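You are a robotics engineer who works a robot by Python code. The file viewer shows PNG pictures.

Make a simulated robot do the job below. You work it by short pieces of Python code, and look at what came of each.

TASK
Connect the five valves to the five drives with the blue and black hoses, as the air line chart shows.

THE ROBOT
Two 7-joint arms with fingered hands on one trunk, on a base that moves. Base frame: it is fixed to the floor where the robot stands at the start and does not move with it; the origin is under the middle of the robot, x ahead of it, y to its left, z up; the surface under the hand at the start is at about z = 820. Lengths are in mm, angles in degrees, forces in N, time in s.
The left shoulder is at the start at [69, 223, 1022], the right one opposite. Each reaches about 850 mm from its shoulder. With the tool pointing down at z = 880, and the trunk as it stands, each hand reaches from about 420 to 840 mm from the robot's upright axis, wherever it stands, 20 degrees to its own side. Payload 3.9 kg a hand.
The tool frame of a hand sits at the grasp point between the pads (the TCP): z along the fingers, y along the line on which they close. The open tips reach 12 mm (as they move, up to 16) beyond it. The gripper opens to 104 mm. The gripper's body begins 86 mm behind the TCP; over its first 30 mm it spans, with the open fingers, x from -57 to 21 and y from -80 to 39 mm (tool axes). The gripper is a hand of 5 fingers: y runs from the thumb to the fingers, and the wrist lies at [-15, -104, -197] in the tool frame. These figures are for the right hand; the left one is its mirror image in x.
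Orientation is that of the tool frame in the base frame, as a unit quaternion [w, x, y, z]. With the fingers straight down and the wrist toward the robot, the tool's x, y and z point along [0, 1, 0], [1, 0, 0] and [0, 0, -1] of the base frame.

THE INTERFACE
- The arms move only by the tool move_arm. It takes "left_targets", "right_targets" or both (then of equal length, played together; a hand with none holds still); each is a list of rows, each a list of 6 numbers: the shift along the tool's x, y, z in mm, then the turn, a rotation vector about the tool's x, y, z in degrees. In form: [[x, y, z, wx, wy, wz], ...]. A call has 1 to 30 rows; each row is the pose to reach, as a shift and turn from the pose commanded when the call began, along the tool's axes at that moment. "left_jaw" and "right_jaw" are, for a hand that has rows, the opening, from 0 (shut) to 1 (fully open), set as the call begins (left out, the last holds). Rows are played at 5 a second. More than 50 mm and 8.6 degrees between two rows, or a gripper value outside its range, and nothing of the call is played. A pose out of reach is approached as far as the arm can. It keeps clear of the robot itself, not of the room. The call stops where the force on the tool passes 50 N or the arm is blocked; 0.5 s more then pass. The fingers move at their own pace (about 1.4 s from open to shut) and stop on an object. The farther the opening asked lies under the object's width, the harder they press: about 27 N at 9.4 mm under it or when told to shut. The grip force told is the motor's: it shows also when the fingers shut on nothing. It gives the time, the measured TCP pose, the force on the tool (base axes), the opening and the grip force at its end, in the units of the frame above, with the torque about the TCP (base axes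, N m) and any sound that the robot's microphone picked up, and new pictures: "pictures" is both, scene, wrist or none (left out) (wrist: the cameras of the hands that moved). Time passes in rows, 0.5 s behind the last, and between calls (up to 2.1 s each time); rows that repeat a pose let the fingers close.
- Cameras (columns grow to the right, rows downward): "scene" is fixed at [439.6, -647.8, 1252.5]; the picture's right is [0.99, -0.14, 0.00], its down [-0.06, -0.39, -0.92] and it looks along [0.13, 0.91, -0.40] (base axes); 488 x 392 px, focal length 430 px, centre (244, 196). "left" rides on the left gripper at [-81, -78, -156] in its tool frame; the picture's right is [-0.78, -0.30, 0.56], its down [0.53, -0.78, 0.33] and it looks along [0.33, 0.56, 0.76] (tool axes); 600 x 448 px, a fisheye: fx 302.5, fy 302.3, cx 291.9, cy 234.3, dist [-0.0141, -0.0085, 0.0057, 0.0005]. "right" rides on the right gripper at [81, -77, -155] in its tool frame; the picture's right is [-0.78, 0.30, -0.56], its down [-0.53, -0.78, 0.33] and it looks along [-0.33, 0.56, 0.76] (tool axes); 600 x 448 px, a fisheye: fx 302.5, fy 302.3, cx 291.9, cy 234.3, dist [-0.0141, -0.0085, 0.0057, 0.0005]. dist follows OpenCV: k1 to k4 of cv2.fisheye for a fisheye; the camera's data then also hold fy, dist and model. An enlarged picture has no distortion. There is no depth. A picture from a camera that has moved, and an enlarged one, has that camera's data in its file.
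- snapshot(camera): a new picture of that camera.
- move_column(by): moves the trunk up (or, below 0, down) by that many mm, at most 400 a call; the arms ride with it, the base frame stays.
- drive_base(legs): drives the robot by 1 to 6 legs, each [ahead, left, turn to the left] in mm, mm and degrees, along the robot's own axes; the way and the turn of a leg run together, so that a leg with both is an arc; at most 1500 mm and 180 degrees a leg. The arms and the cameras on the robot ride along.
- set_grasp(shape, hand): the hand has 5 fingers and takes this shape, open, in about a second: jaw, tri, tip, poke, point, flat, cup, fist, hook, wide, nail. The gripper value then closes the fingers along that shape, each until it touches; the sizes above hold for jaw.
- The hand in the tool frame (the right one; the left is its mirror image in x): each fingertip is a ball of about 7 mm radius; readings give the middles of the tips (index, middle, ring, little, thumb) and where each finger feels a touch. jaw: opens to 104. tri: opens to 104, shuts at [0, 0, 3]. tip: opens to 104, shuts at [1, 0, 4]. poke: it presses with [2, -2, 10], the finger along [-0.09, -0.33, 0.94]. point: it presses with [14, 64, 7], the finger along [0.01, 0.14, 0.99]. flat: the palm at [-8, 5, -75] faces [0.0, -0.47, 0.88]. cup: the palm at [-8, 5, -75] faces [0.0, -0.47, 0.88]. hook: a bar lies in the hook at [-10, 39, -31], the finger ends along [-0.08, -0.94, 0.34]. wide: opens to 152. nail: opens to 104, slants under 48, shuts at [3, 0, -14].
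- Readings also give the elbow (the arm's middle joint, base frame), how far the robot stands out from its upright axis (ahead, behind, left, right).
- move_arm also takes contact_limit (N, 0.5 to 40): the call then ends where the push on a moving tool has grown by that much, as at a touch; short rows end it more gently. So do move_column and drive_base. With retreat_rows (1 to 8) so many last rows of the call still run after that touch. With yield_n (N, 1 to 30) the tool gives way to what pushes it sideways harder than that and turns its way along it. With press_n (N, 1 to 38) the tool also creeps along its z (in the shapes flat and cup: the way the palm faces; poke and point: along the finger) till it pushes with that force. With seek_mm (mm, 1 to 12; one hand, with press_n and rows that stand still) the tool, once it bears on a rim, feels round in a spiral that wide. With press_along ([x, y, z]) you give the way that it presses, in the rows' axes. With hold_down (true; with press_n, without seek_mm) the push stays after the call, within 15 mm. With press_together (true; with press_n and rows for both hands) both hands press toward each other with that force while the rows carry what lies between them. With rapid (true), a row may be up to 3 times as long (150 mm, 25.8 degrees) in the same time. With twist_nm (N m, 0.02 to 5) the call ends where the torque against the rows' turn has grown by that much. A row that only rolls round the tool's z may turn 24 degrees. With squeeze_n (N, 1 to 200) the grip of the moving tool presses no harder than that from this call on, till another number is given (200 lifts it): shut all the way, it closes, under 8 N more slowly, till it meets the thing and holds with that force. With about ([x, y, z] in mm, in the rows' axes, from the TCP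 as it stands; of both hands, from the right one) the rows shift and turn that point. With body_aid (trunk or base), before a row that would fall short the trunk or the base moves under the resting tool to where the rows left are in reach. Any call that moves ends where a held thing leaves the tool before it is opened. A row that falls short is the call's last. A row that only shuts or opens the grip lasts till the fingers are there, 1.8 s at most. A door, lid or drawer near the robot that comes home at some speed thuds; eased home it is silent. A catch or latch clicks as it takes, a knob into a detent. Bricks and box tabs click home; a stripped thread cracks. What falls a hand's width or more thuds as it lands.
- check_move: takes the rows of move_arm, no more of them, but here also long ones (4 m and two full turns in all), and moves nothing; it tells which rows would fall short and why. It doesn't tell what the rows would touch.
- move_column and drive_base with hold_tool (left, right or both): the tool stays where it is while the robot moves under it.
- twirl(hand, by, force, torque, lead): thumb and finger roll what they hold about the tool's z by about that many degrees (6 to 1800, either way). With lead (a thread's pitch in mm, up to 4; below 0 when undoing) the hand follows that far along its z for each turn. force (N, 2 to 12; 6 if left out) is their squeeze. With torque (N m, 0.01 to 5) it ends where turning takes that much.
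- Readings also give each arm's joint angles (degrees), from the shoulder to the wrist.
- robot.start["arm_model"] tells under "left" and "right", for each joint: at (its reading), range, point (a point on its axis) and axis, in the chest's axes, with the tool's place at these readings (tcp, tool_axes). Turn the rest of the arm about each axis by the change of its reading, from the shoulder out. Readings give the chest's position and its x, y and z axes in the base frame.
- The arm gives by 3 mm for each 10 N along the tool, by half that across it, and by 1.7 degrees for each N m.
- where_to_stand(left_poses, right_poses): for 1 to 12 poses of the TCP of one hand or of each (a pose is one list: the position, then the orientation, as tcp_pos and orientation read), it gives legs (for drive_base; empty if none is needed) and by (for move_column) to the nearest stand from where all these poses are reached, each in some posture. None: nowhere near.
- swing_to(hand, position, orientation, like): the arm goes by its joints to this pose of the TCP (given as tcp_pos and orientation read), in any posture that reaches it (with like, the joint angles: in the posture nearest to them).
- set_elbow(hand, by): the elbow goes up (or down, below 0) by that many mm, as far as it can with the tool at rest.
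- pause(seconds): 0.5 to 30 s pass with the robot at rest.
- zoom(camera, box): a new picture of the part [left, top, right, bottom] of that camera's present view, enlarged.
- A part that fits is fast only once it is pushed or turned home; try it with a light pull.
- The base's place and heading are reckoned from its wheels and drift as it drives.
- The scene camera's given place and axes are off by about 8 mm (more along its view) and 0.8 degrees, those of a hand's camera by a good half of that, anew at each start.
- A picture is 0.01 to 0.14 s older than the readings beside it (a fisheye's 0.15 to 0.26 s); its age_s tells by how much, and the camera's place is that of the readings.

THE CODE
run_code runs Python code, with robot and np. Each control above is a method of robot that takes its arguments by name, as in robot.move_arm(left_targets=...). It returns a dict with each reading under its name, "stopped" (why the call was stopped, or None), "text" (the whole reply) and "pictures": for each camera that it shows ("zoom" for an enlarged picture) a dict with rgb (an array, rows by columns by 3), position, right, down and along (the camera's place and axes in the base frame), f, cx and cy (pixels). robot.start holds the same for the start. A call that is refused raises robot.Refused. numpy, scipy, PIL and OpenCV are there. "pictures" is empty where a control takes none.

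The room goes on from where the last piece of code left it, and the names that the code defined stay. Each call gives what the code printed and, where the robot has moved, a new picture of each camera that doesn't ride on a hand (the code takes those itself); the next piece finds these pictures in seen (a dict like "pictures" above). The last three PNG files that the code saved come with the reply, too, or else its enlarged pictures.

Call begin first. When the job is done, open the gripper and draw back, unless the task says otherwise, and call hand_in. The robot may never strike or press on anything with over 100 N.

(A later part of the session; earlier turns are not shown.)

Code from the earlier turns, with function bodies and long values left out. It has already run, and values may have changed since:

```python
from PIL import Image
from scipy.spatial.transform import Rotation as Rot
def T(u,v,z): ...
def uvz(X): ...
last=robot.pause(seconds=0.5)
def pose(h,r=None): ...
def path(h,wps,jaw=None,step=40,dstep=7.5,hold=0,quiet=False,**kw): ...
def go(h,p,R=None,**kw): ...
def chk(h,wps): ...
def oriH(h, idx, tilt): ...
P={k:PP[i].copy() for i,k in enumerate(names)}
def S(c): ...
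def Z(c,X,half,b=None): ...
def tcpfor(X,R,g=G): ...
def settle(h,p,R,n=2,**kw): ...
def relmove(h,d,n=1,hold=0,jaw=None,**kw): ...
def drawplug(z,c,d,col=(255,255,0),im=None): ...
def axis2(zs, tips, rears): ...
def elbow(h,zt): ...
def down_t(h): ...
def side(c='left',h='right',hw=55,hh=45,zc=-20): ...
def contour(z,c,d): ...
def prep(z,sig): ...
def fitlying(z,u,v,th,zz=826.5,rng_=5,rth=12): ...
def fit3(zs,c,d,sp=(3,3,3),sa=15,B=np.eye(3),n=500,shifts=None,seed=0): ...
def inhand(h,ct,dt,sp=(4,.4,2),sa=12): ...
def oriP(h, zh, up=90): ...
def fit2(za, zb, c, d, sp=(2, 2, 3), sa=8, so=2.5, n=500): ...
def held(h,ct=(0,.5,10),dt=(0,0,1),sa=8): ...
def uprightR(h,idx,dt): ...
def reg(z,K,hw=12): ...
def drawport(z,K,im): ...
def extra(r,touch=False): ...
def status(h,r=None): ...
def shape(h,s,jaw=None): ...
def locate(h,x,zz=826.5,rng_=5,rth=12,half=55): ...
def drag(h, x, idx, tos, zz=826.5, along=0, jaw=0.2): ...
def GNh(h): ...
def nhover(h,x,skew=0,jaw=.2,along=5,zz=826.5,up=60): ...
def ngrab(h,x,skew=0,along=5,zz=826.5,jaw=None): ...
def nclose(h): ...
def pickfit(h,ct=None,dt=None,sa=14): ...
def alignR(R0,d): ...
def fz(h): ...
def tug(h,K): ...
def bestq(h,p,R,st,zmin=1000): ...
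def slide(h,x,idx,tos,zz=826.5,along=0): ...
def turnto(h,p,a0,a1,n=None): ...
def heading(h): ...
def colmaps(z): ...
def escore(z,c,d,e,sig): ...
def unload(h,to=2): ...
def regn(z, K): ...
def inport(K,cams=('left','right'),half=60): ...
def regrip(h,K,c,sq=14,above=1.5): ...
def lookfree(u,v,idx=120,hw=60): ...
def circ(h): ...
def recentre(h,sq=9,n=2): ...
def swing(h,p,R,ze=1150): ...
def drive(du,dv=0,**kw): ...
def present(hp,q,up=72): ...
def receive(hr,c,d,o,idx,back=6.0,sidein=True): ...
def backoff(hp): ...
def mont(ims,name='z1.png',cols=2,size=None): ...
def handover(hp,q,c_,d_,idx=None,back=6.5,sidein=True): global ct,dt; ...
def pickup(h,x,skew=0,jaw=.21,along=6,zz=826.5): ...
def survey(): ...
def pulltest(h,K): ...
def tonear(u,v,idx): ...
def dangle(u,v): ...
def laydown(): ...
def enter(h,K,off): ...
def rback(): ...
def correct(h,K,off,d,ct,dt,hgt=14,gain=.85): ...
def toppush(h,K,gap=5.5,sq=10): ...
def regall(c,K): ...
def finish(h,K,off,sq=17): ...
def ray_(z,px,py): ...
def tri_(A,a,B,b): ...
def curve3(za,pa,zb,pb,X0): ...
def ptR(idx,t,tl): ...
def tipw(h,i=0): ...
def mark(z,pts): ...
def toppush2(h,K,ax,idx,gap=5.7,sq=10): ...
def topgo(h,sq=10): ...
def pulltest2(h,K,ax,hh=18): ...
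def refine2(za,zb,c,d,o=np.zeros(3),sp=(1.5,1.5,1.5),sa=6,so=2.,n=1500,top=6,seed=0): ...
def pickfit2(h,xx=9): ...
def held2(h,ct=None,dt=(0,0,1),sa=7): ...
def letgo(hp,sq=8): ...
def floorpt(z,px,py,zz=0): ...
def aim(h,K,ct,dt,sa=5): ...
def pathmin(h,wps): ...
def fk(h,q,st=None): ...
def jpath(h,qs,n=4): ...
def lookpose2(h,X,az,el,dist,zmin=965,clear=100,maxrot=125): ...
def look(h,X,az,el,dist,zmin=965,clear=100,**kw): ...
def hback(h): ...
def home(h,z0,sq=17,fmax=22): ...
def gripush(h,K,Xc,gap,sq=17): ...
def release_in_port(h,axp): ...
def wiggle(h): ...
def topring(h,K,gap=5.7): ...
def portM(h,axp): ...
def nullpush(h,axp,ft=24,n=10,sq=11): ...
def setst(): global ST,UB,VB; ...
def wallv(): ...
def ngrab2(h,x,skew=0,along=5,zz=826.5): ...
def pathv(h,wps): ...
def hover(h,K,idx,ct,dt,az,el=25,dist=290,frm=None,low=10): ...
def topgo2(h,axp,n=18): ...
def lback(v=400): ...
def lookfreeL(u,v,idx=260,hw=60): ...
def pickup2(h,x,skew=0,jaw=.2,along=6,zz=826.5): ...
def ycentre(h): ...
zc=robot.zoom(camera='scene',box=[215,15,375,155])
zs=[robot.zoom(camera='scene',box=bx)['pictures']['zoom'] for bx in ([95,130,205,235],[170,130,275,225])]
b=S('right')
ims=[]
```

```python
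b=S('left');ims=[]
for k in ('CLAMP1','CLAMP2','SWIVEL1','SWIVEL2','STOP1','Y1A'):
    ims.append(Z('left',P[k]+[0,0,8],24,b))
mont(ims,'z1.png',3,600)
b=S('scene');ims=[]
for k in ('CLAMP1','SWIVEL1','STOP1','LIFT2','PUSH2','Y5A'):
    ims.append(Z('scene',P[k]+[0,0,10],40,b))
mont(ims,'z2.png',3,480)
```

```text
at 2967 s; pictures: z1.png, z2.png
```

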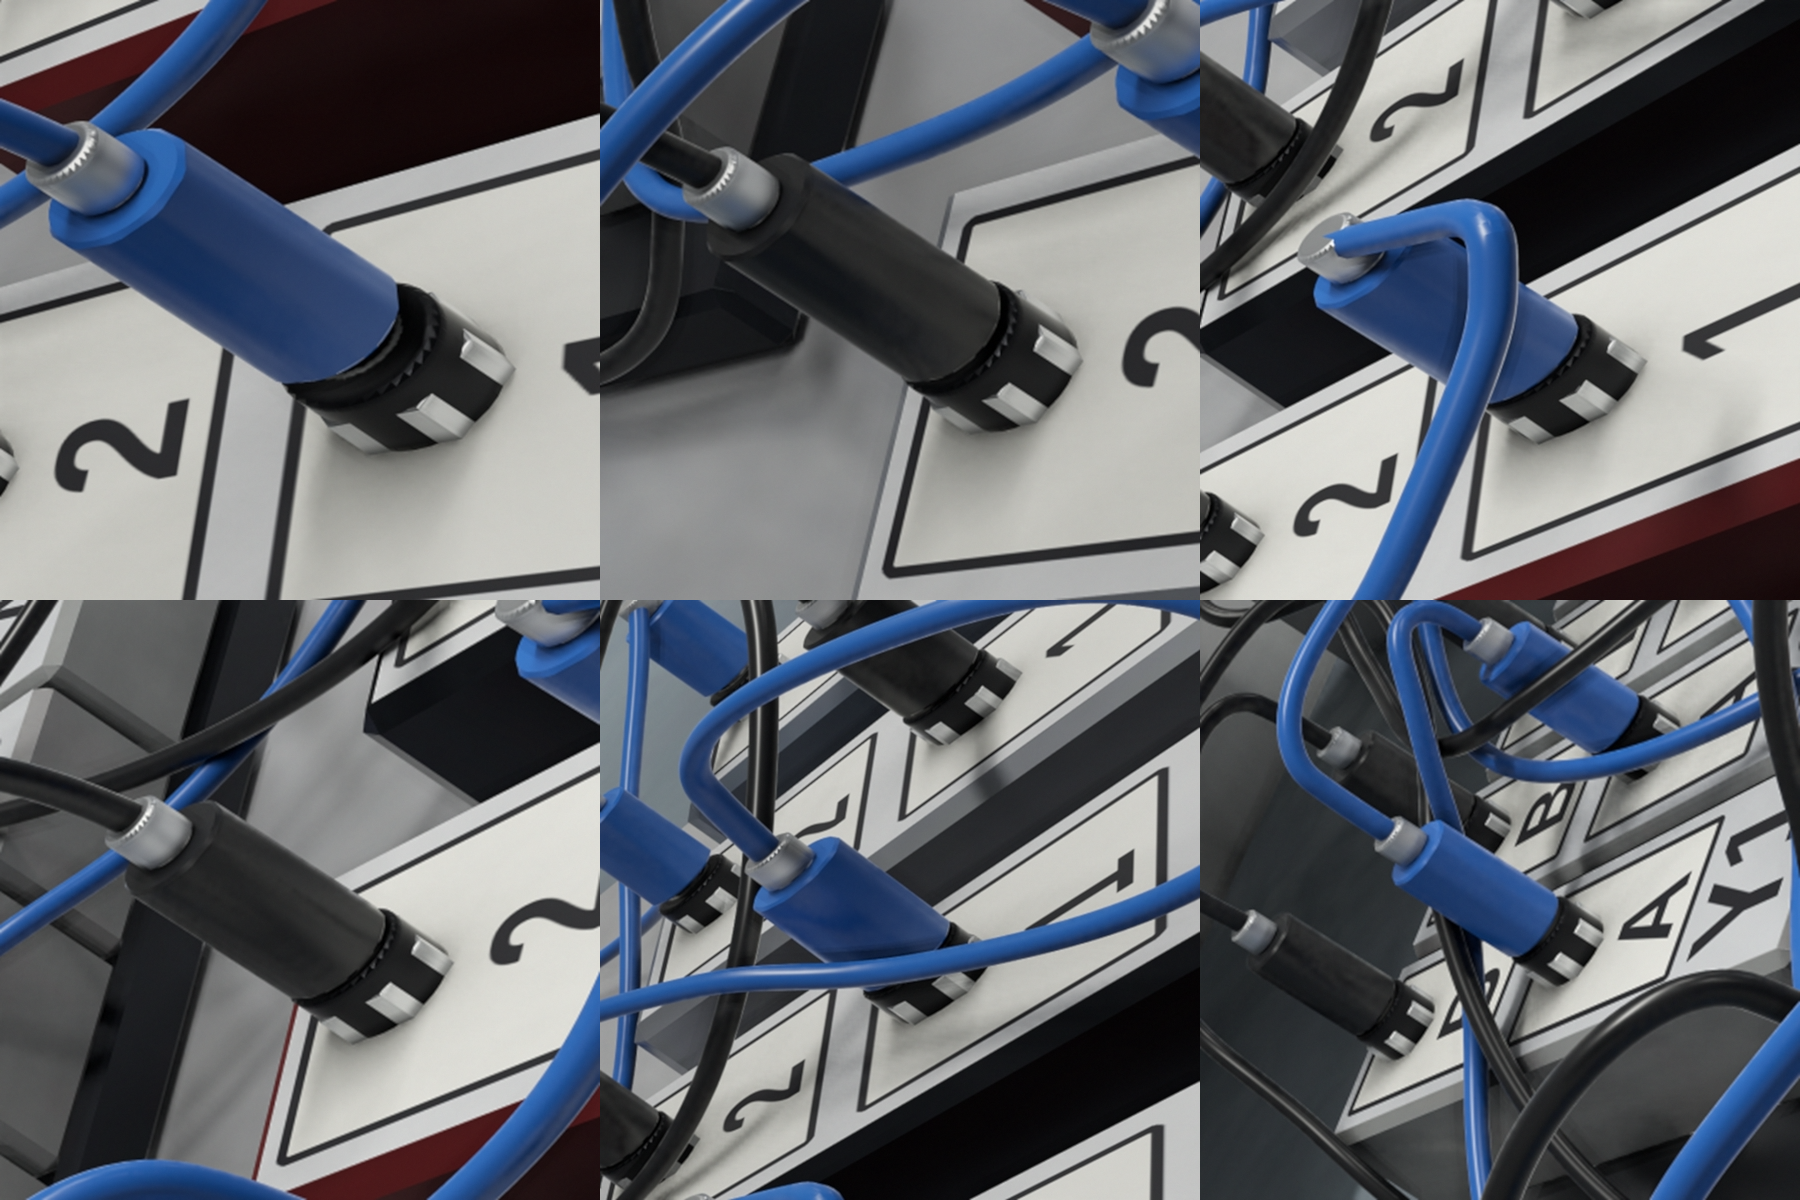

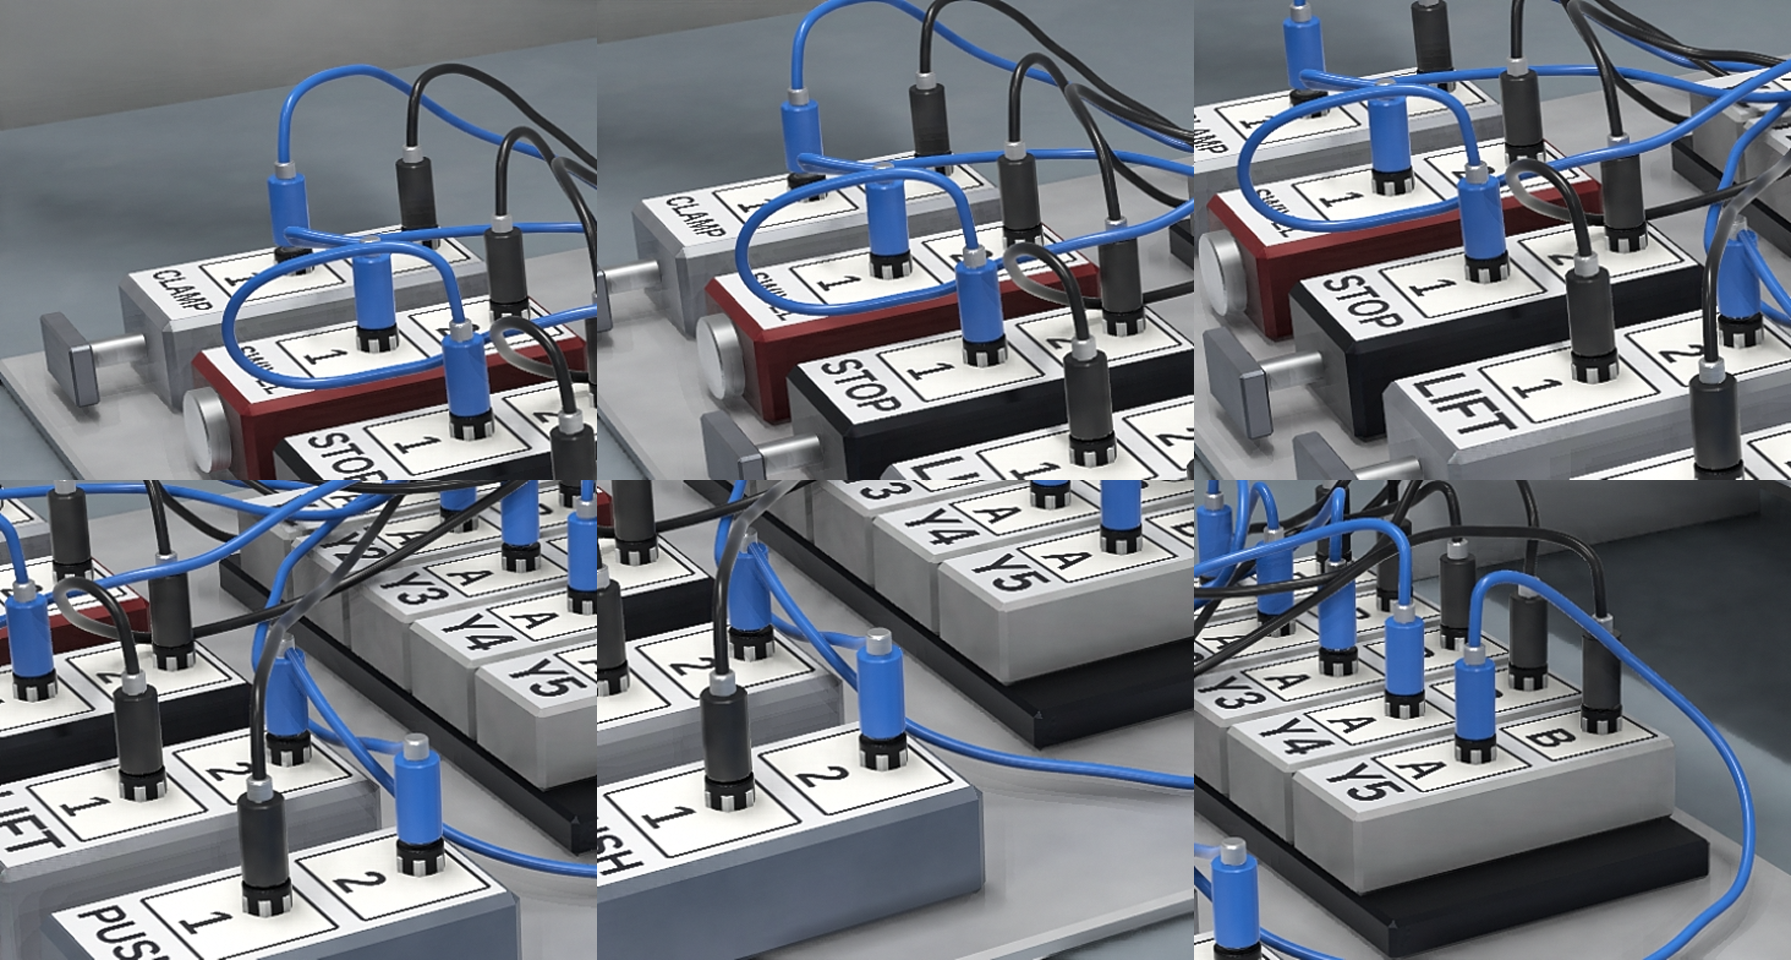

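```python
go('right',T(560,40,1070),oriH('right',160,0),step=20);print(status('right'))
ok=look('right',P['LIFT1']+T(23,0,10),235,25,300,clear=105,zmin=975)
if ok:
    b=S('right');ims=[]
    for k in ('PUSH1','PUSH2','LIFT1','LIFT2','STOP1','STOP2'):
        try: ims.append(Z('right',P[k]+[0,0,8],24,b))
        except Exception as e: print(k,e)
    mont(ims,'z1.png',3,600)
```

```text
right uvz=[ 559.2   39.9 1070.8] F=[ 0.4  1.3 -0.2] open=20.5 grip=0.0 q=[ 89  24 -67  76  94 -76 -19] elb=[ 340 -271 1166]
right uvz=[464.5 -71.  997.9] F=[-0.2  0.6 -0.4] open=20.5 grip=0.0 q=[ 32  65 -40 119 122 -22 -89] elb=[ 121 -445 1057]
at 2971 s; pictures: scene, z1.png
```

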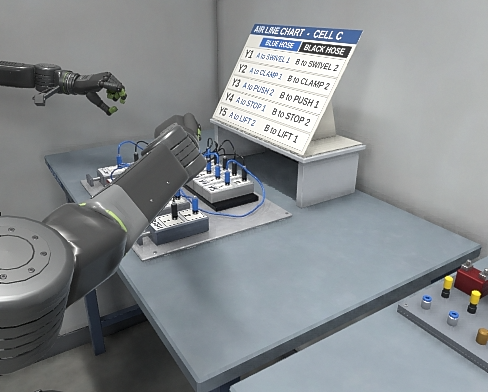

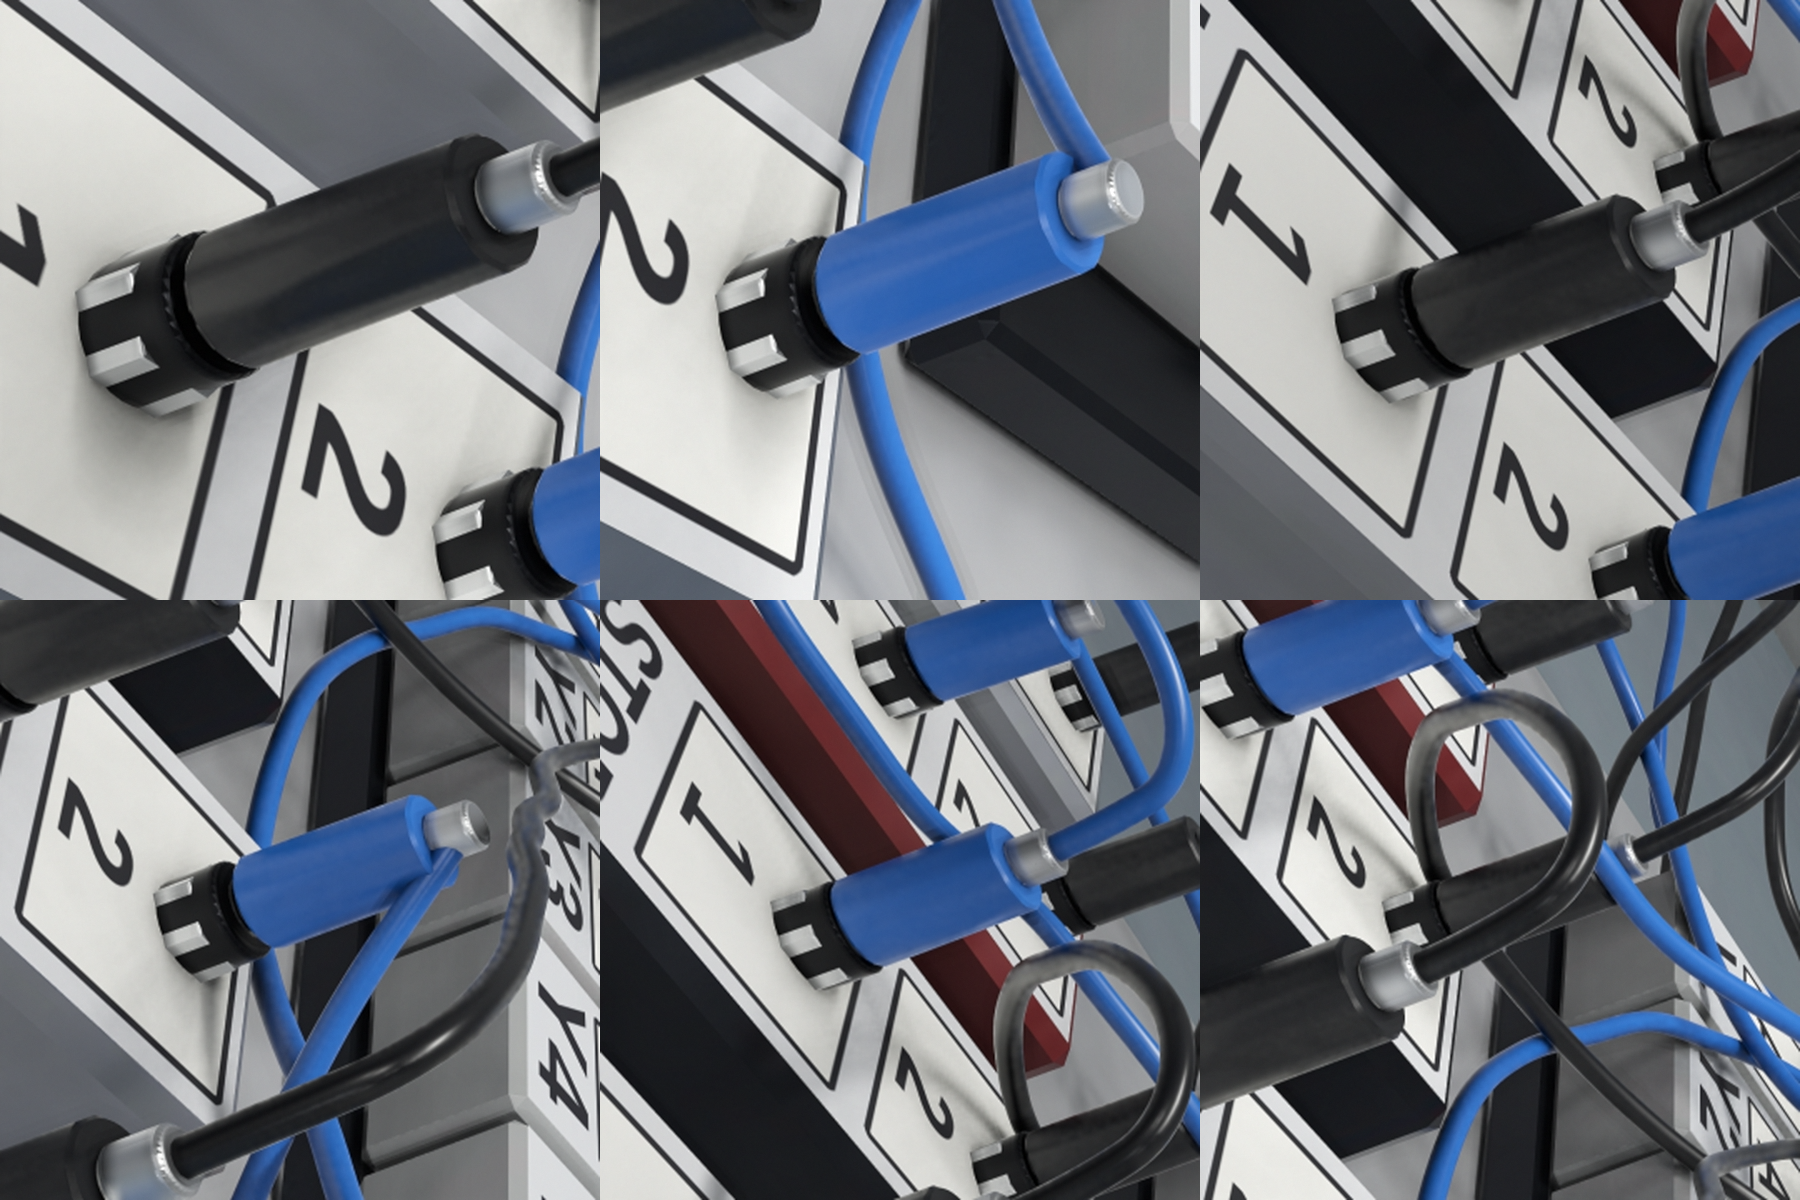

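```python
ok=look('right',P['Y4A']+T(24,0,10),245,25,300,clear=105,zmin=975)
b=S('right');ims=[]
for k in ('Y5A','Y5B','Y4A','Y4B','Y3A','Y3B','Y2A','Y2B','Y1A','Y1B'):
    try: ims.append(Z('right',P[k]+[0,0,8],22,b))
    except Exception as e: print(k,e)
mont(ims[:6],'z1.png',3,600);mont(ims[6:],'z2.png',2,600)
```

```text
right uvz=[ 695.6  -79.2 1013.2] F=[-0.7  0.8  0. ] open=20.5 grip=0.0 q=[ 55  34 -41  69 122 -35 -96] elb=[ 266 -324 1022]
at 2973 s; pictures: scene, z1.png, z2.png
```

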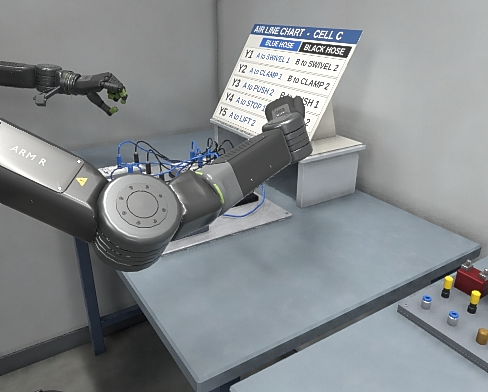

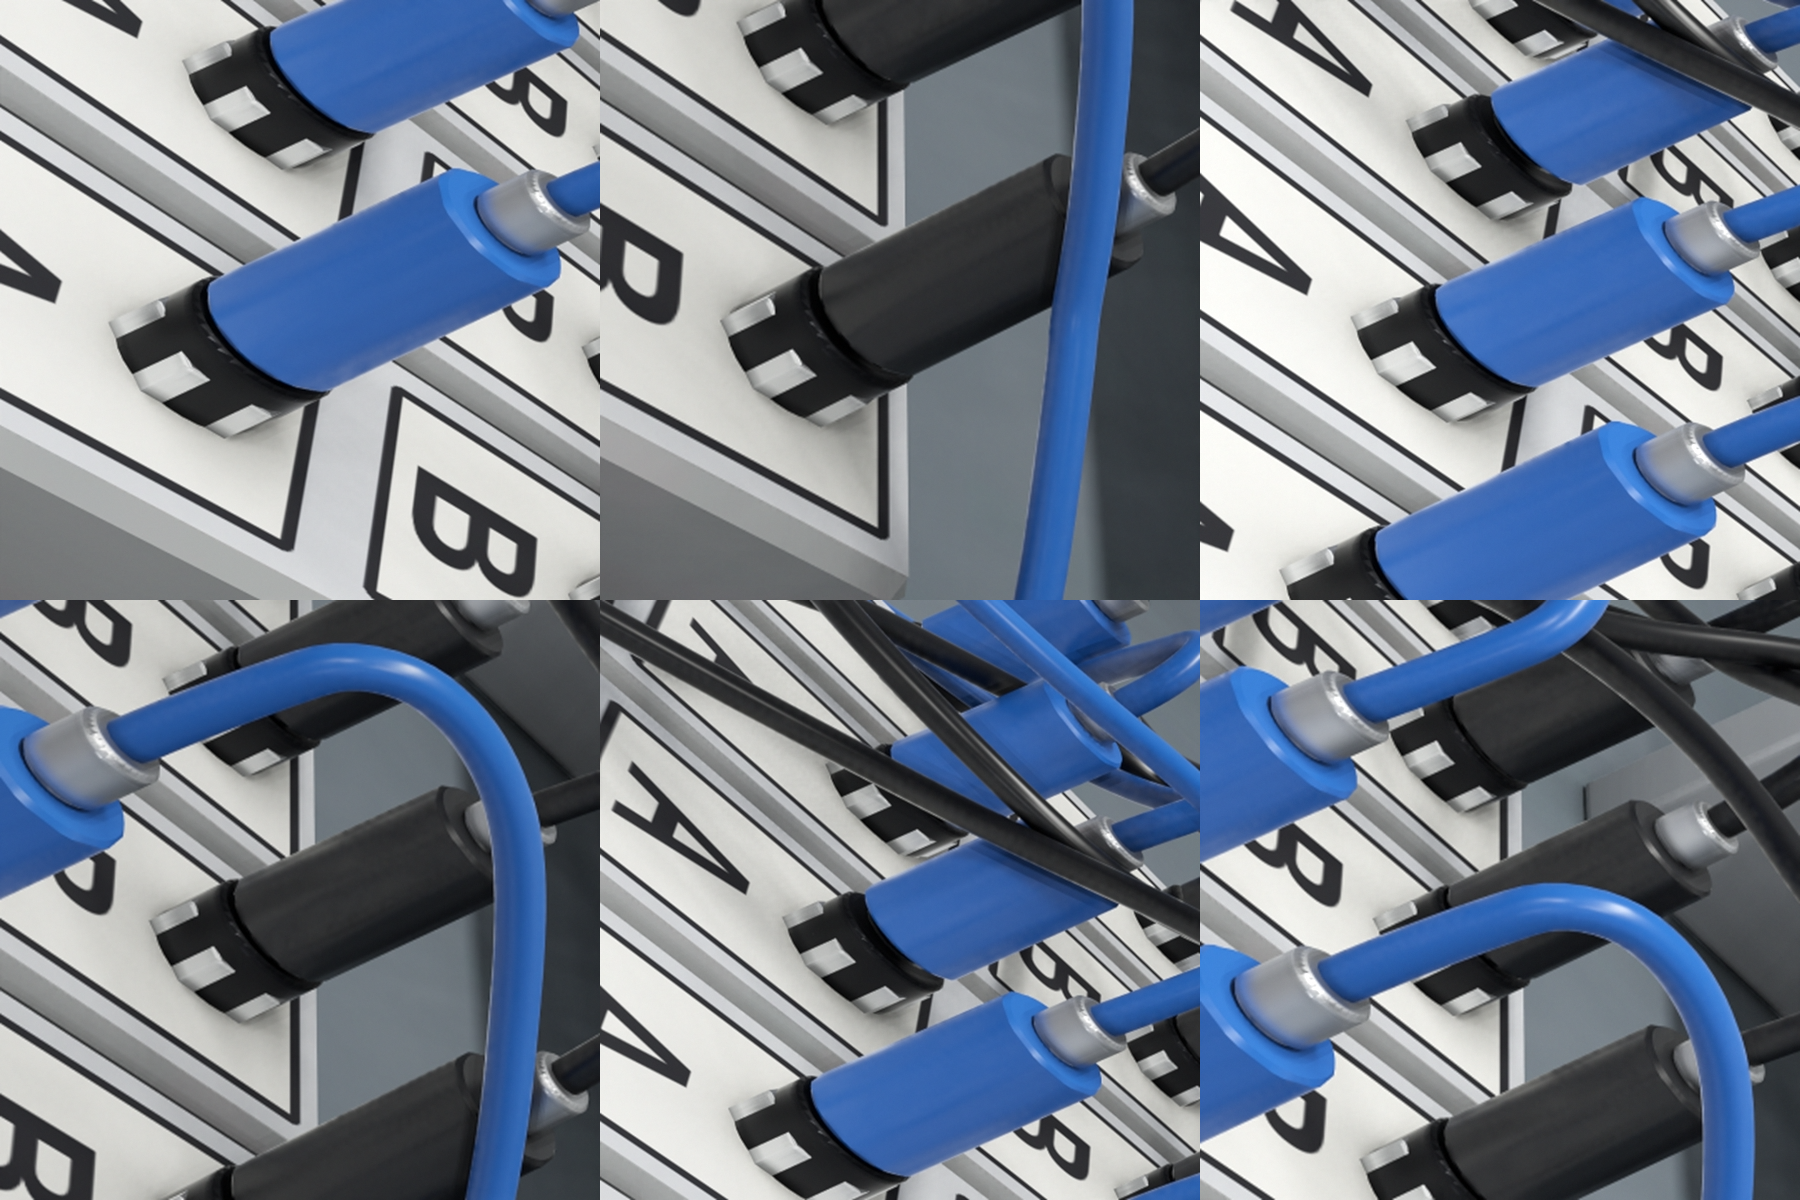

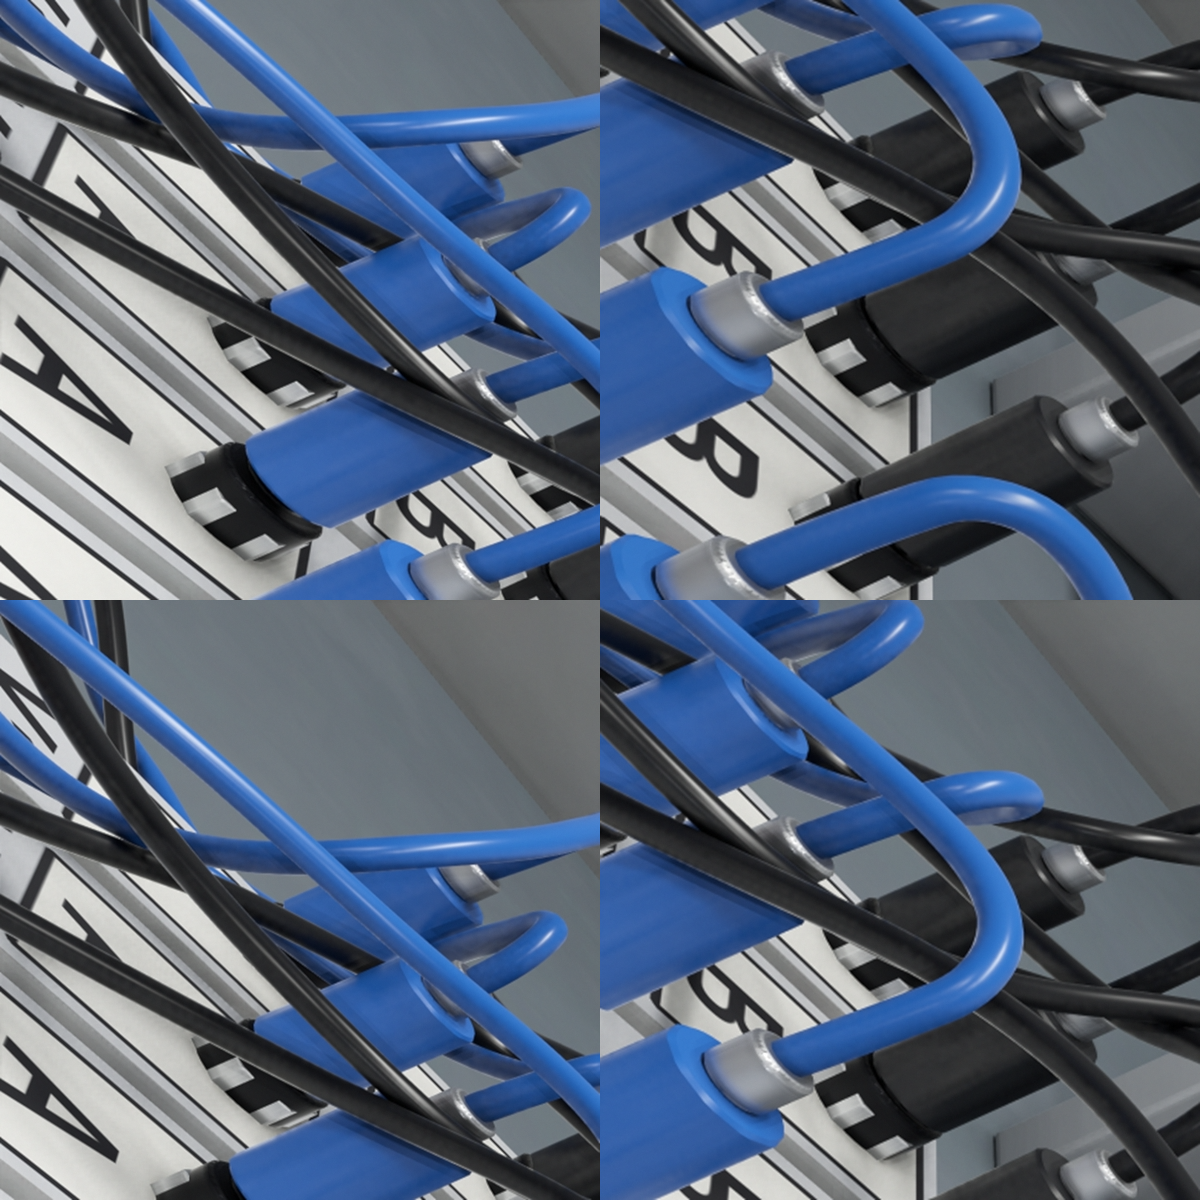

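```python
wps=[(T(640,-90,1050),pose('right')[1]),(T(540,20,1070),oriH('right',150,0))]
print(pathmin('right',wps),chk('right',wps)[:60])
path('right',wps,step=20);print(status('right'));elbow('right',1160)
print(status('left'),heading('left'))
p,Rm=pose('left')
wl=[(p+T(30,10,40),Rm),(T(570,470,1040),oriH('left',255,0))]
print(pathmin('left',wl),chk('left',wl)[:60],pathv('left',wl))
```

```text
(1006, 350, 686) every row is in reach
right fingertips at the last pose, as 
right uvz=[ 542.5   19.6 1070.3] F=[ 0.1 -0.1  0.4] open=20.5 grip=0.1 q=[ 97  32 -80  88  96 -66  -4] elb=[ 319 -313 1202]
left uvz=[ 491.3  396.9 1001.1] F=[-0.6  0.8 -0.2] open=27.4 grip=0.0 q=[ -10   82    0  109  164  -23 -111] elb=[  43  616 1125] 224.17702017714498
(998, 350, 613) every row is in reach
left fingertips at the last pose, as n 550
at 2977 s; pictures: scene
```

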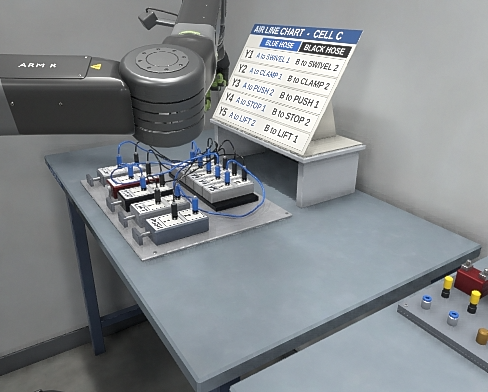

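```python
p,Rm=pose('left');Rt=oriH('left',255,0);Rh=Rm@Rot.from_rotvec(Rot.from_matrix(Rm.T@Rt).as_rotvec()/2).as_matrix()
path('left',[(T(560,400,1030),Rh)],step=15,dstep=5);print(status('left'),wallv())
if last['left_joint angles'][1]<80:
    path('left',[(T(600,490,1040),Rt)],step=15,dstep=5);print(status('left'),wallv())
K='CLAMP1'
for idx in (170,155,140):
    Rn=oriH('right',idx,0);print(idx,bestq('right',P[K]+[0,0,33],Rn,ST))
```

```text
left uvz=[ 558.8  401.1 1029.2] F=[-0.1  0.1  0.2] open=27.4 grip=0.2 q=[ 55  72 -46 103  84 -41 -11] elb=[ 131  599 1121] 673.3054936377519
left uvz=[ 601.6  489.4 1042.7] F=[0.3 0.5 0.1] open=27.4 grip=0.2 q=[ 75  58 -50  74  77 -74  -5] elb=[ 222  558 1134] 635.3054936377519
170 (np.float64(14.513350683840258), array([ 81.28,  -8.49, -90.21,  68.5 ,  81.78, -50.46,  -3.8 ]), array([ 352.52,   64.5 , 1117.82]))
155 (np.float64(14.951743077404075), array([ 79.62,  -8.05, -89.08,  74.25,  64.73, -54.13,  21.28]), array([ 352.32,   61.72, 1108.95]))
140 (np.float64(13.577310690154093), array([ 80.67,  -9.42, -91.31,  77.25,  54.1 , -59.47,  44.04]), array([ 348.67,   68.51, 1114.29]))
at 2981 s; pictures: scene
```

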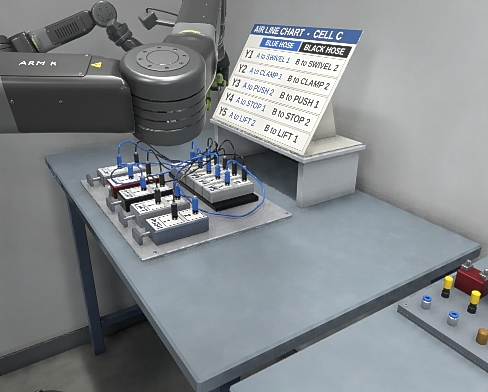

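```python
def ringon(h,K,idx,ax,gap=1.2,side=True):
    Rn=oriH(h,idx,0);q=tcpfor(np.r_[ax[:2],P[K][2]+gap+24+8.],Rn,np.array([0,-1.2,3.5]))
    ix=Rn[:,0]*(1 if h=='right' else -1)*(30 if side else 0)
    p=pose(h)[0];m=q+ix;m[2]=max(1010,min(p[2],1040))
    path(h,[(m,Rn),(q+ix+[0,0,65],Rn)],step=18,jaw=.2)
    path(h,[(q+ix+[0,0,12],Rn),(q+[0,0,12],Rn)],step=5,contact_limit=3)
    if last['stopped']: print(status(h));return None
    for i in range(3):
        settle(h,q,Rn,step=4,n=2,hold=1)
        relmove(h,[0,0,0],1,hold=6,jaw=0,squeeze_n=4);cc,r=circ(h);print(status(h)[:60],extra(last,True),cc.round(1),round(r,1))
        if r>9.3 and abs(cc[0])<2 and cc[1]<1.2 and cc[1]>-3.5: break
        if i==2: return None
        relmove(h,T(0,0,.5),1,hold=3,jaw=.16);q=pose(h)[0]+Rn@[np.clip(cc[0]*.7,-2,2),np.clip(cc[1]+1.2,-3,3),.5]
    p,Rm=pose(h);return p+Rm@[cc[0],cc[1],3]
K='CLAMP1'
axp=ringon('right',K,155,P[K]+T(0,1.3,0));print(None if axp is None else uvz(axp),uvz(P[K]))
mont([Z('right',P[K]+[0,0,18],45),Z('left',P[K]+[0,0,18],45)],'z1.png',2,600)
```

```text
right uvz=[438.6 313.7 907.5] F=[-0.6 -0.8  0.5] open=0.0 gr right_touch: [[3.8, -2.2, 4.8], [-4.4, -2.3, 5.6], -, -, [-0.4, -5.3, 4.7]] [-0.9 -3.3] 9.4
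[438.04 310.35 904.52] [438.16 309.57 870.25]
at 2996 s; pictures: scene, z1.png
```

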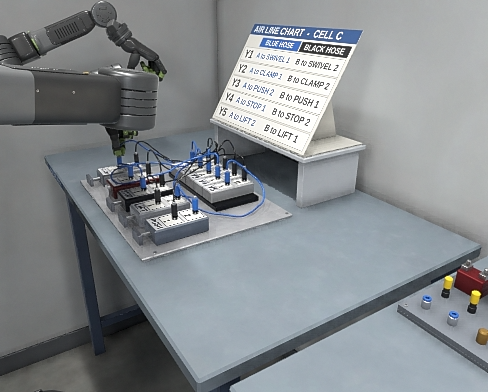

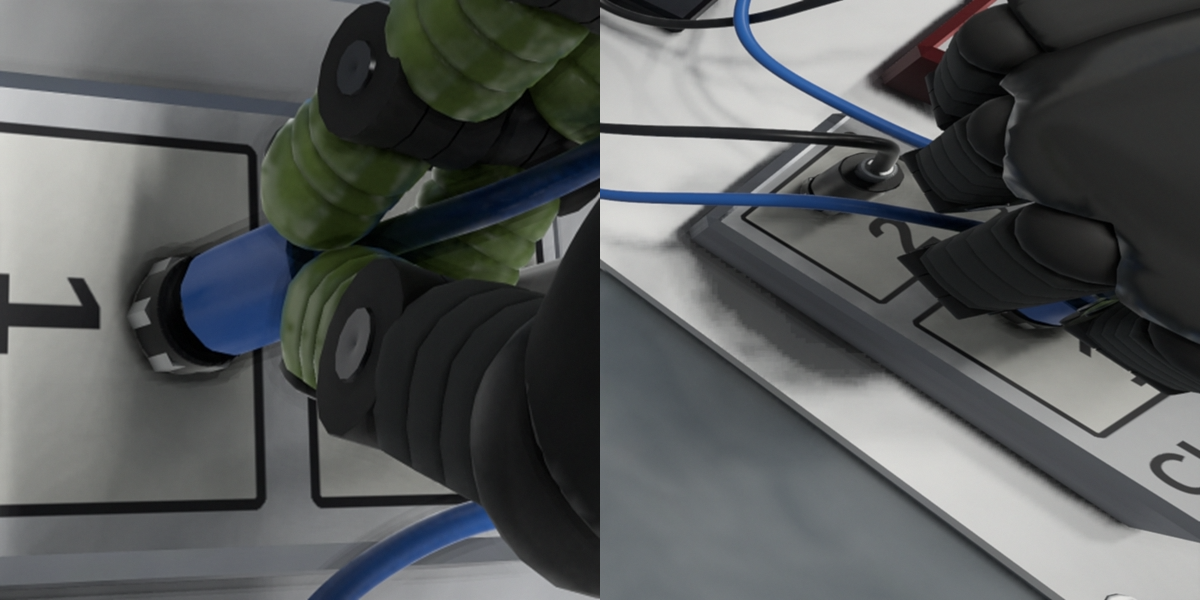

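```python
def repush(h,axp,Fmax=21,n=14):
    log=[];z0=pose(h)[0][2];snap=False
    for i in range(n):
        M,F,rz=portM(h,axp);dl=np.clip(np.array([M[1]/rz,-M[0]/rz])*.3,-1.2,1.2)*(F[2]>4)
        dz=-2.2 if F[2]<11 else -1.4
        relmove(h,[dl[0],dl[1],dz],2,hold=3,jaw=0,squeeze_n=float(np.clip(F[2]+2,4,10)))
        M,F,rz=portM(h,axp);log.append('%.1f:%.0f(%.2f)'%(z0-pose(h)[0][2],F[2],np.linalg.norm(M[:2])))
        snap|='snap' in last['text']
        if F[2]>Fmax or z0-pose(h)[0][2]>11 or (last['stopped'] and 'left the tool' not in last['stopped']): break
    print(' '.join(log),'snap',snap,status(h)[:70]);return snap
a0=Z('right',P[K]+[0,0,5],25)
repush('right',axp)
a1=Z('right',P[K]+[0,0,5],25)
unload('right',1)
a2=Z('right',P[K]+[0,0,5],25)
mont([a0,a1,a2],'z1.png',3,600)
```

```text
0.1:3(0.06) 0.7:6(0.09) 2.8:8(0.08) 4.7:10(0.15) 3.3:13(0.09) 3.4:15(0.13) 5.9:17(0.11) 5.5:16(0.06) 5.6:18(0.07) 5.8:19(0.03) 7.7:21(0.08) 8.1:24(0.04) snap False right uvz=[435.7 308.9 899.4] F=[-2.8 -2.8 23.9] open=0.0 grip=5.0 q=[
unloaded [-0.37  0.4   1.16] 0.0
at 3014 s; pictures: scene, z1.png
```

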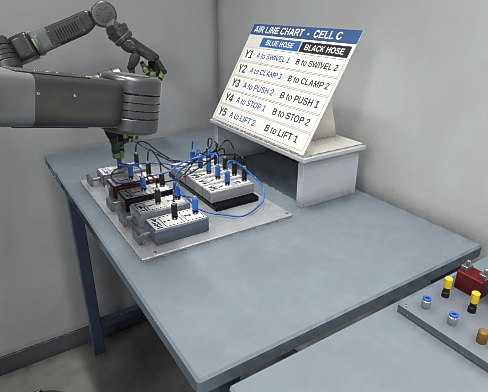

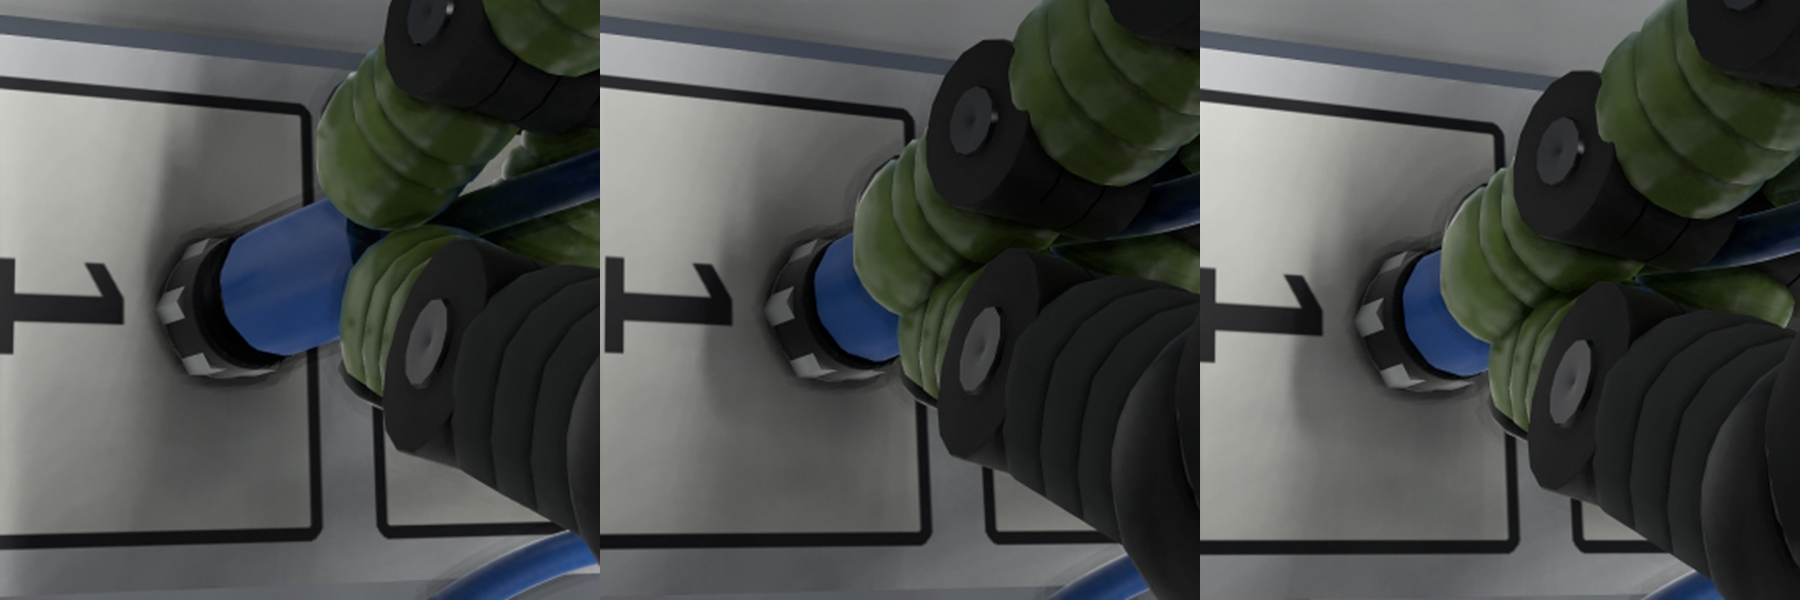

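```python
def liftoff(h):
    relmove(h,T(0,0,2),1,hold=4,jaw=.22)
    relmove(h,T(0,0,40),6,contact_limit=3);s1=last['stopped']
    if not s1: relmove(h,T(0,0,65),6,contact_limit=3,hold=2)
    print(status(h));return not last['stopped']
ok=liftoff('right')
mont([Z('right',P[K]+[0,0,25],70),Z('left',P[K]+[0,0,25],70),Z('left',P[K]+[0,0,8],24),Z('scene',P[K]+[0,0,10],40)],'z1.png',2,600)
```

```text
right uvz=[ 433.6  304.6 1007.9] F=[-0.2  0.2 -0.2] open=23.8 grip=0.0 q=[ 94  -7 -86  79  77 -60  23] elb=[ 357  -96 1184]
at 3020 s; pictures: scene, z1.png
```

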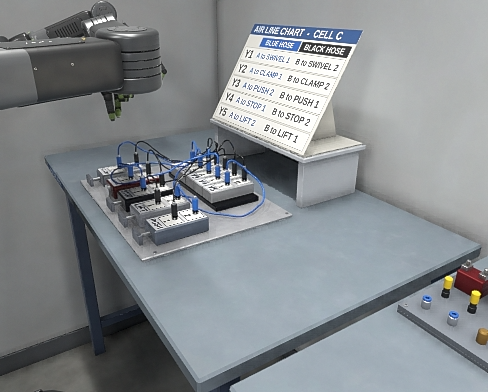

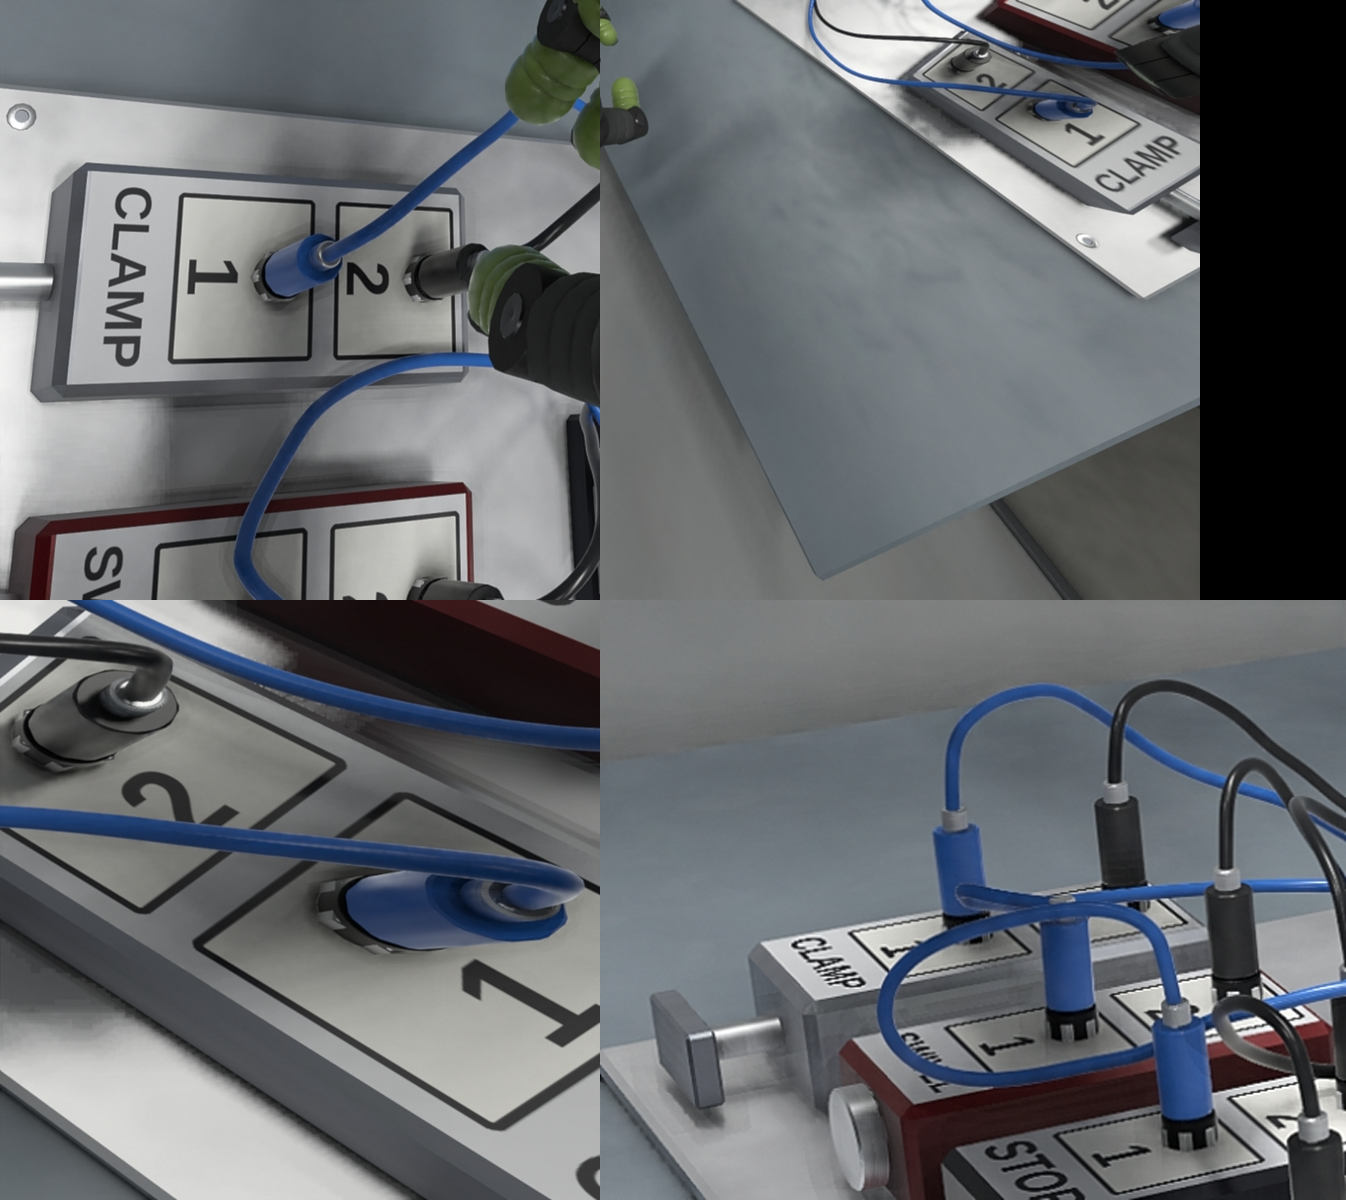

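```python
for k in ('LIFT1','LIFT2','PUSH1','PUSH2','Y3A','Y5B'):
    print(k,[(idx,int(bestq('right',P[k]+[0,0,33],oriH('right',idx,0),ST)[0])) for idx in (110,130,150,170,190)])
K='LIFT1'
go('right',T(440,150,1030),oriH('right',160,0),step=20)
axp=ringon('right',K,160,P[K]+T(0,0,0),gap=.8,side=False);print(None if axp is None else uvz(axp),uvz(P[K]))
mont([Z('right',P[K]+[0,0,18],45),Z('scene',P[K]+[0,0,18],45)],'z1.png',2,600)
```

```text
LIFT1 [(110, 24), (130, 26), (150, 31), (170, 39), (190, 48)]
LIFT2 [(110, 33), (130, 36), (150, 42), (170, 51), (190, 51)]
PUSH1 [(110, 18), (130, 22), (150, 28), (170, 37), (190, 45)]
PUSH2 [(110, 28), (130, 32), (150, 39), (170, 48), (190, 48)]
Y3A [(110, 29), (130, 31), (150, 30), (170, 24), (190, -1)]
Y5B [(110, 38), (130, 38), (150, 34), (170, -1), (190, -1)]
right uvz=[439.1  46.1 905.6] F=[-0.3  0.   0.4] open=0.0 gr right_touch: [[4.0, -0.4, 5.9], [-4.0, -2.2, 5.2], -, -, [0.1, -4.9, 5.3]] [-0.2 -0.9] 9.7
[438.98  45.2  902.6 ] [438.09  45.67 869.97]
at 3032 s; pictures: scene, z1.png
```

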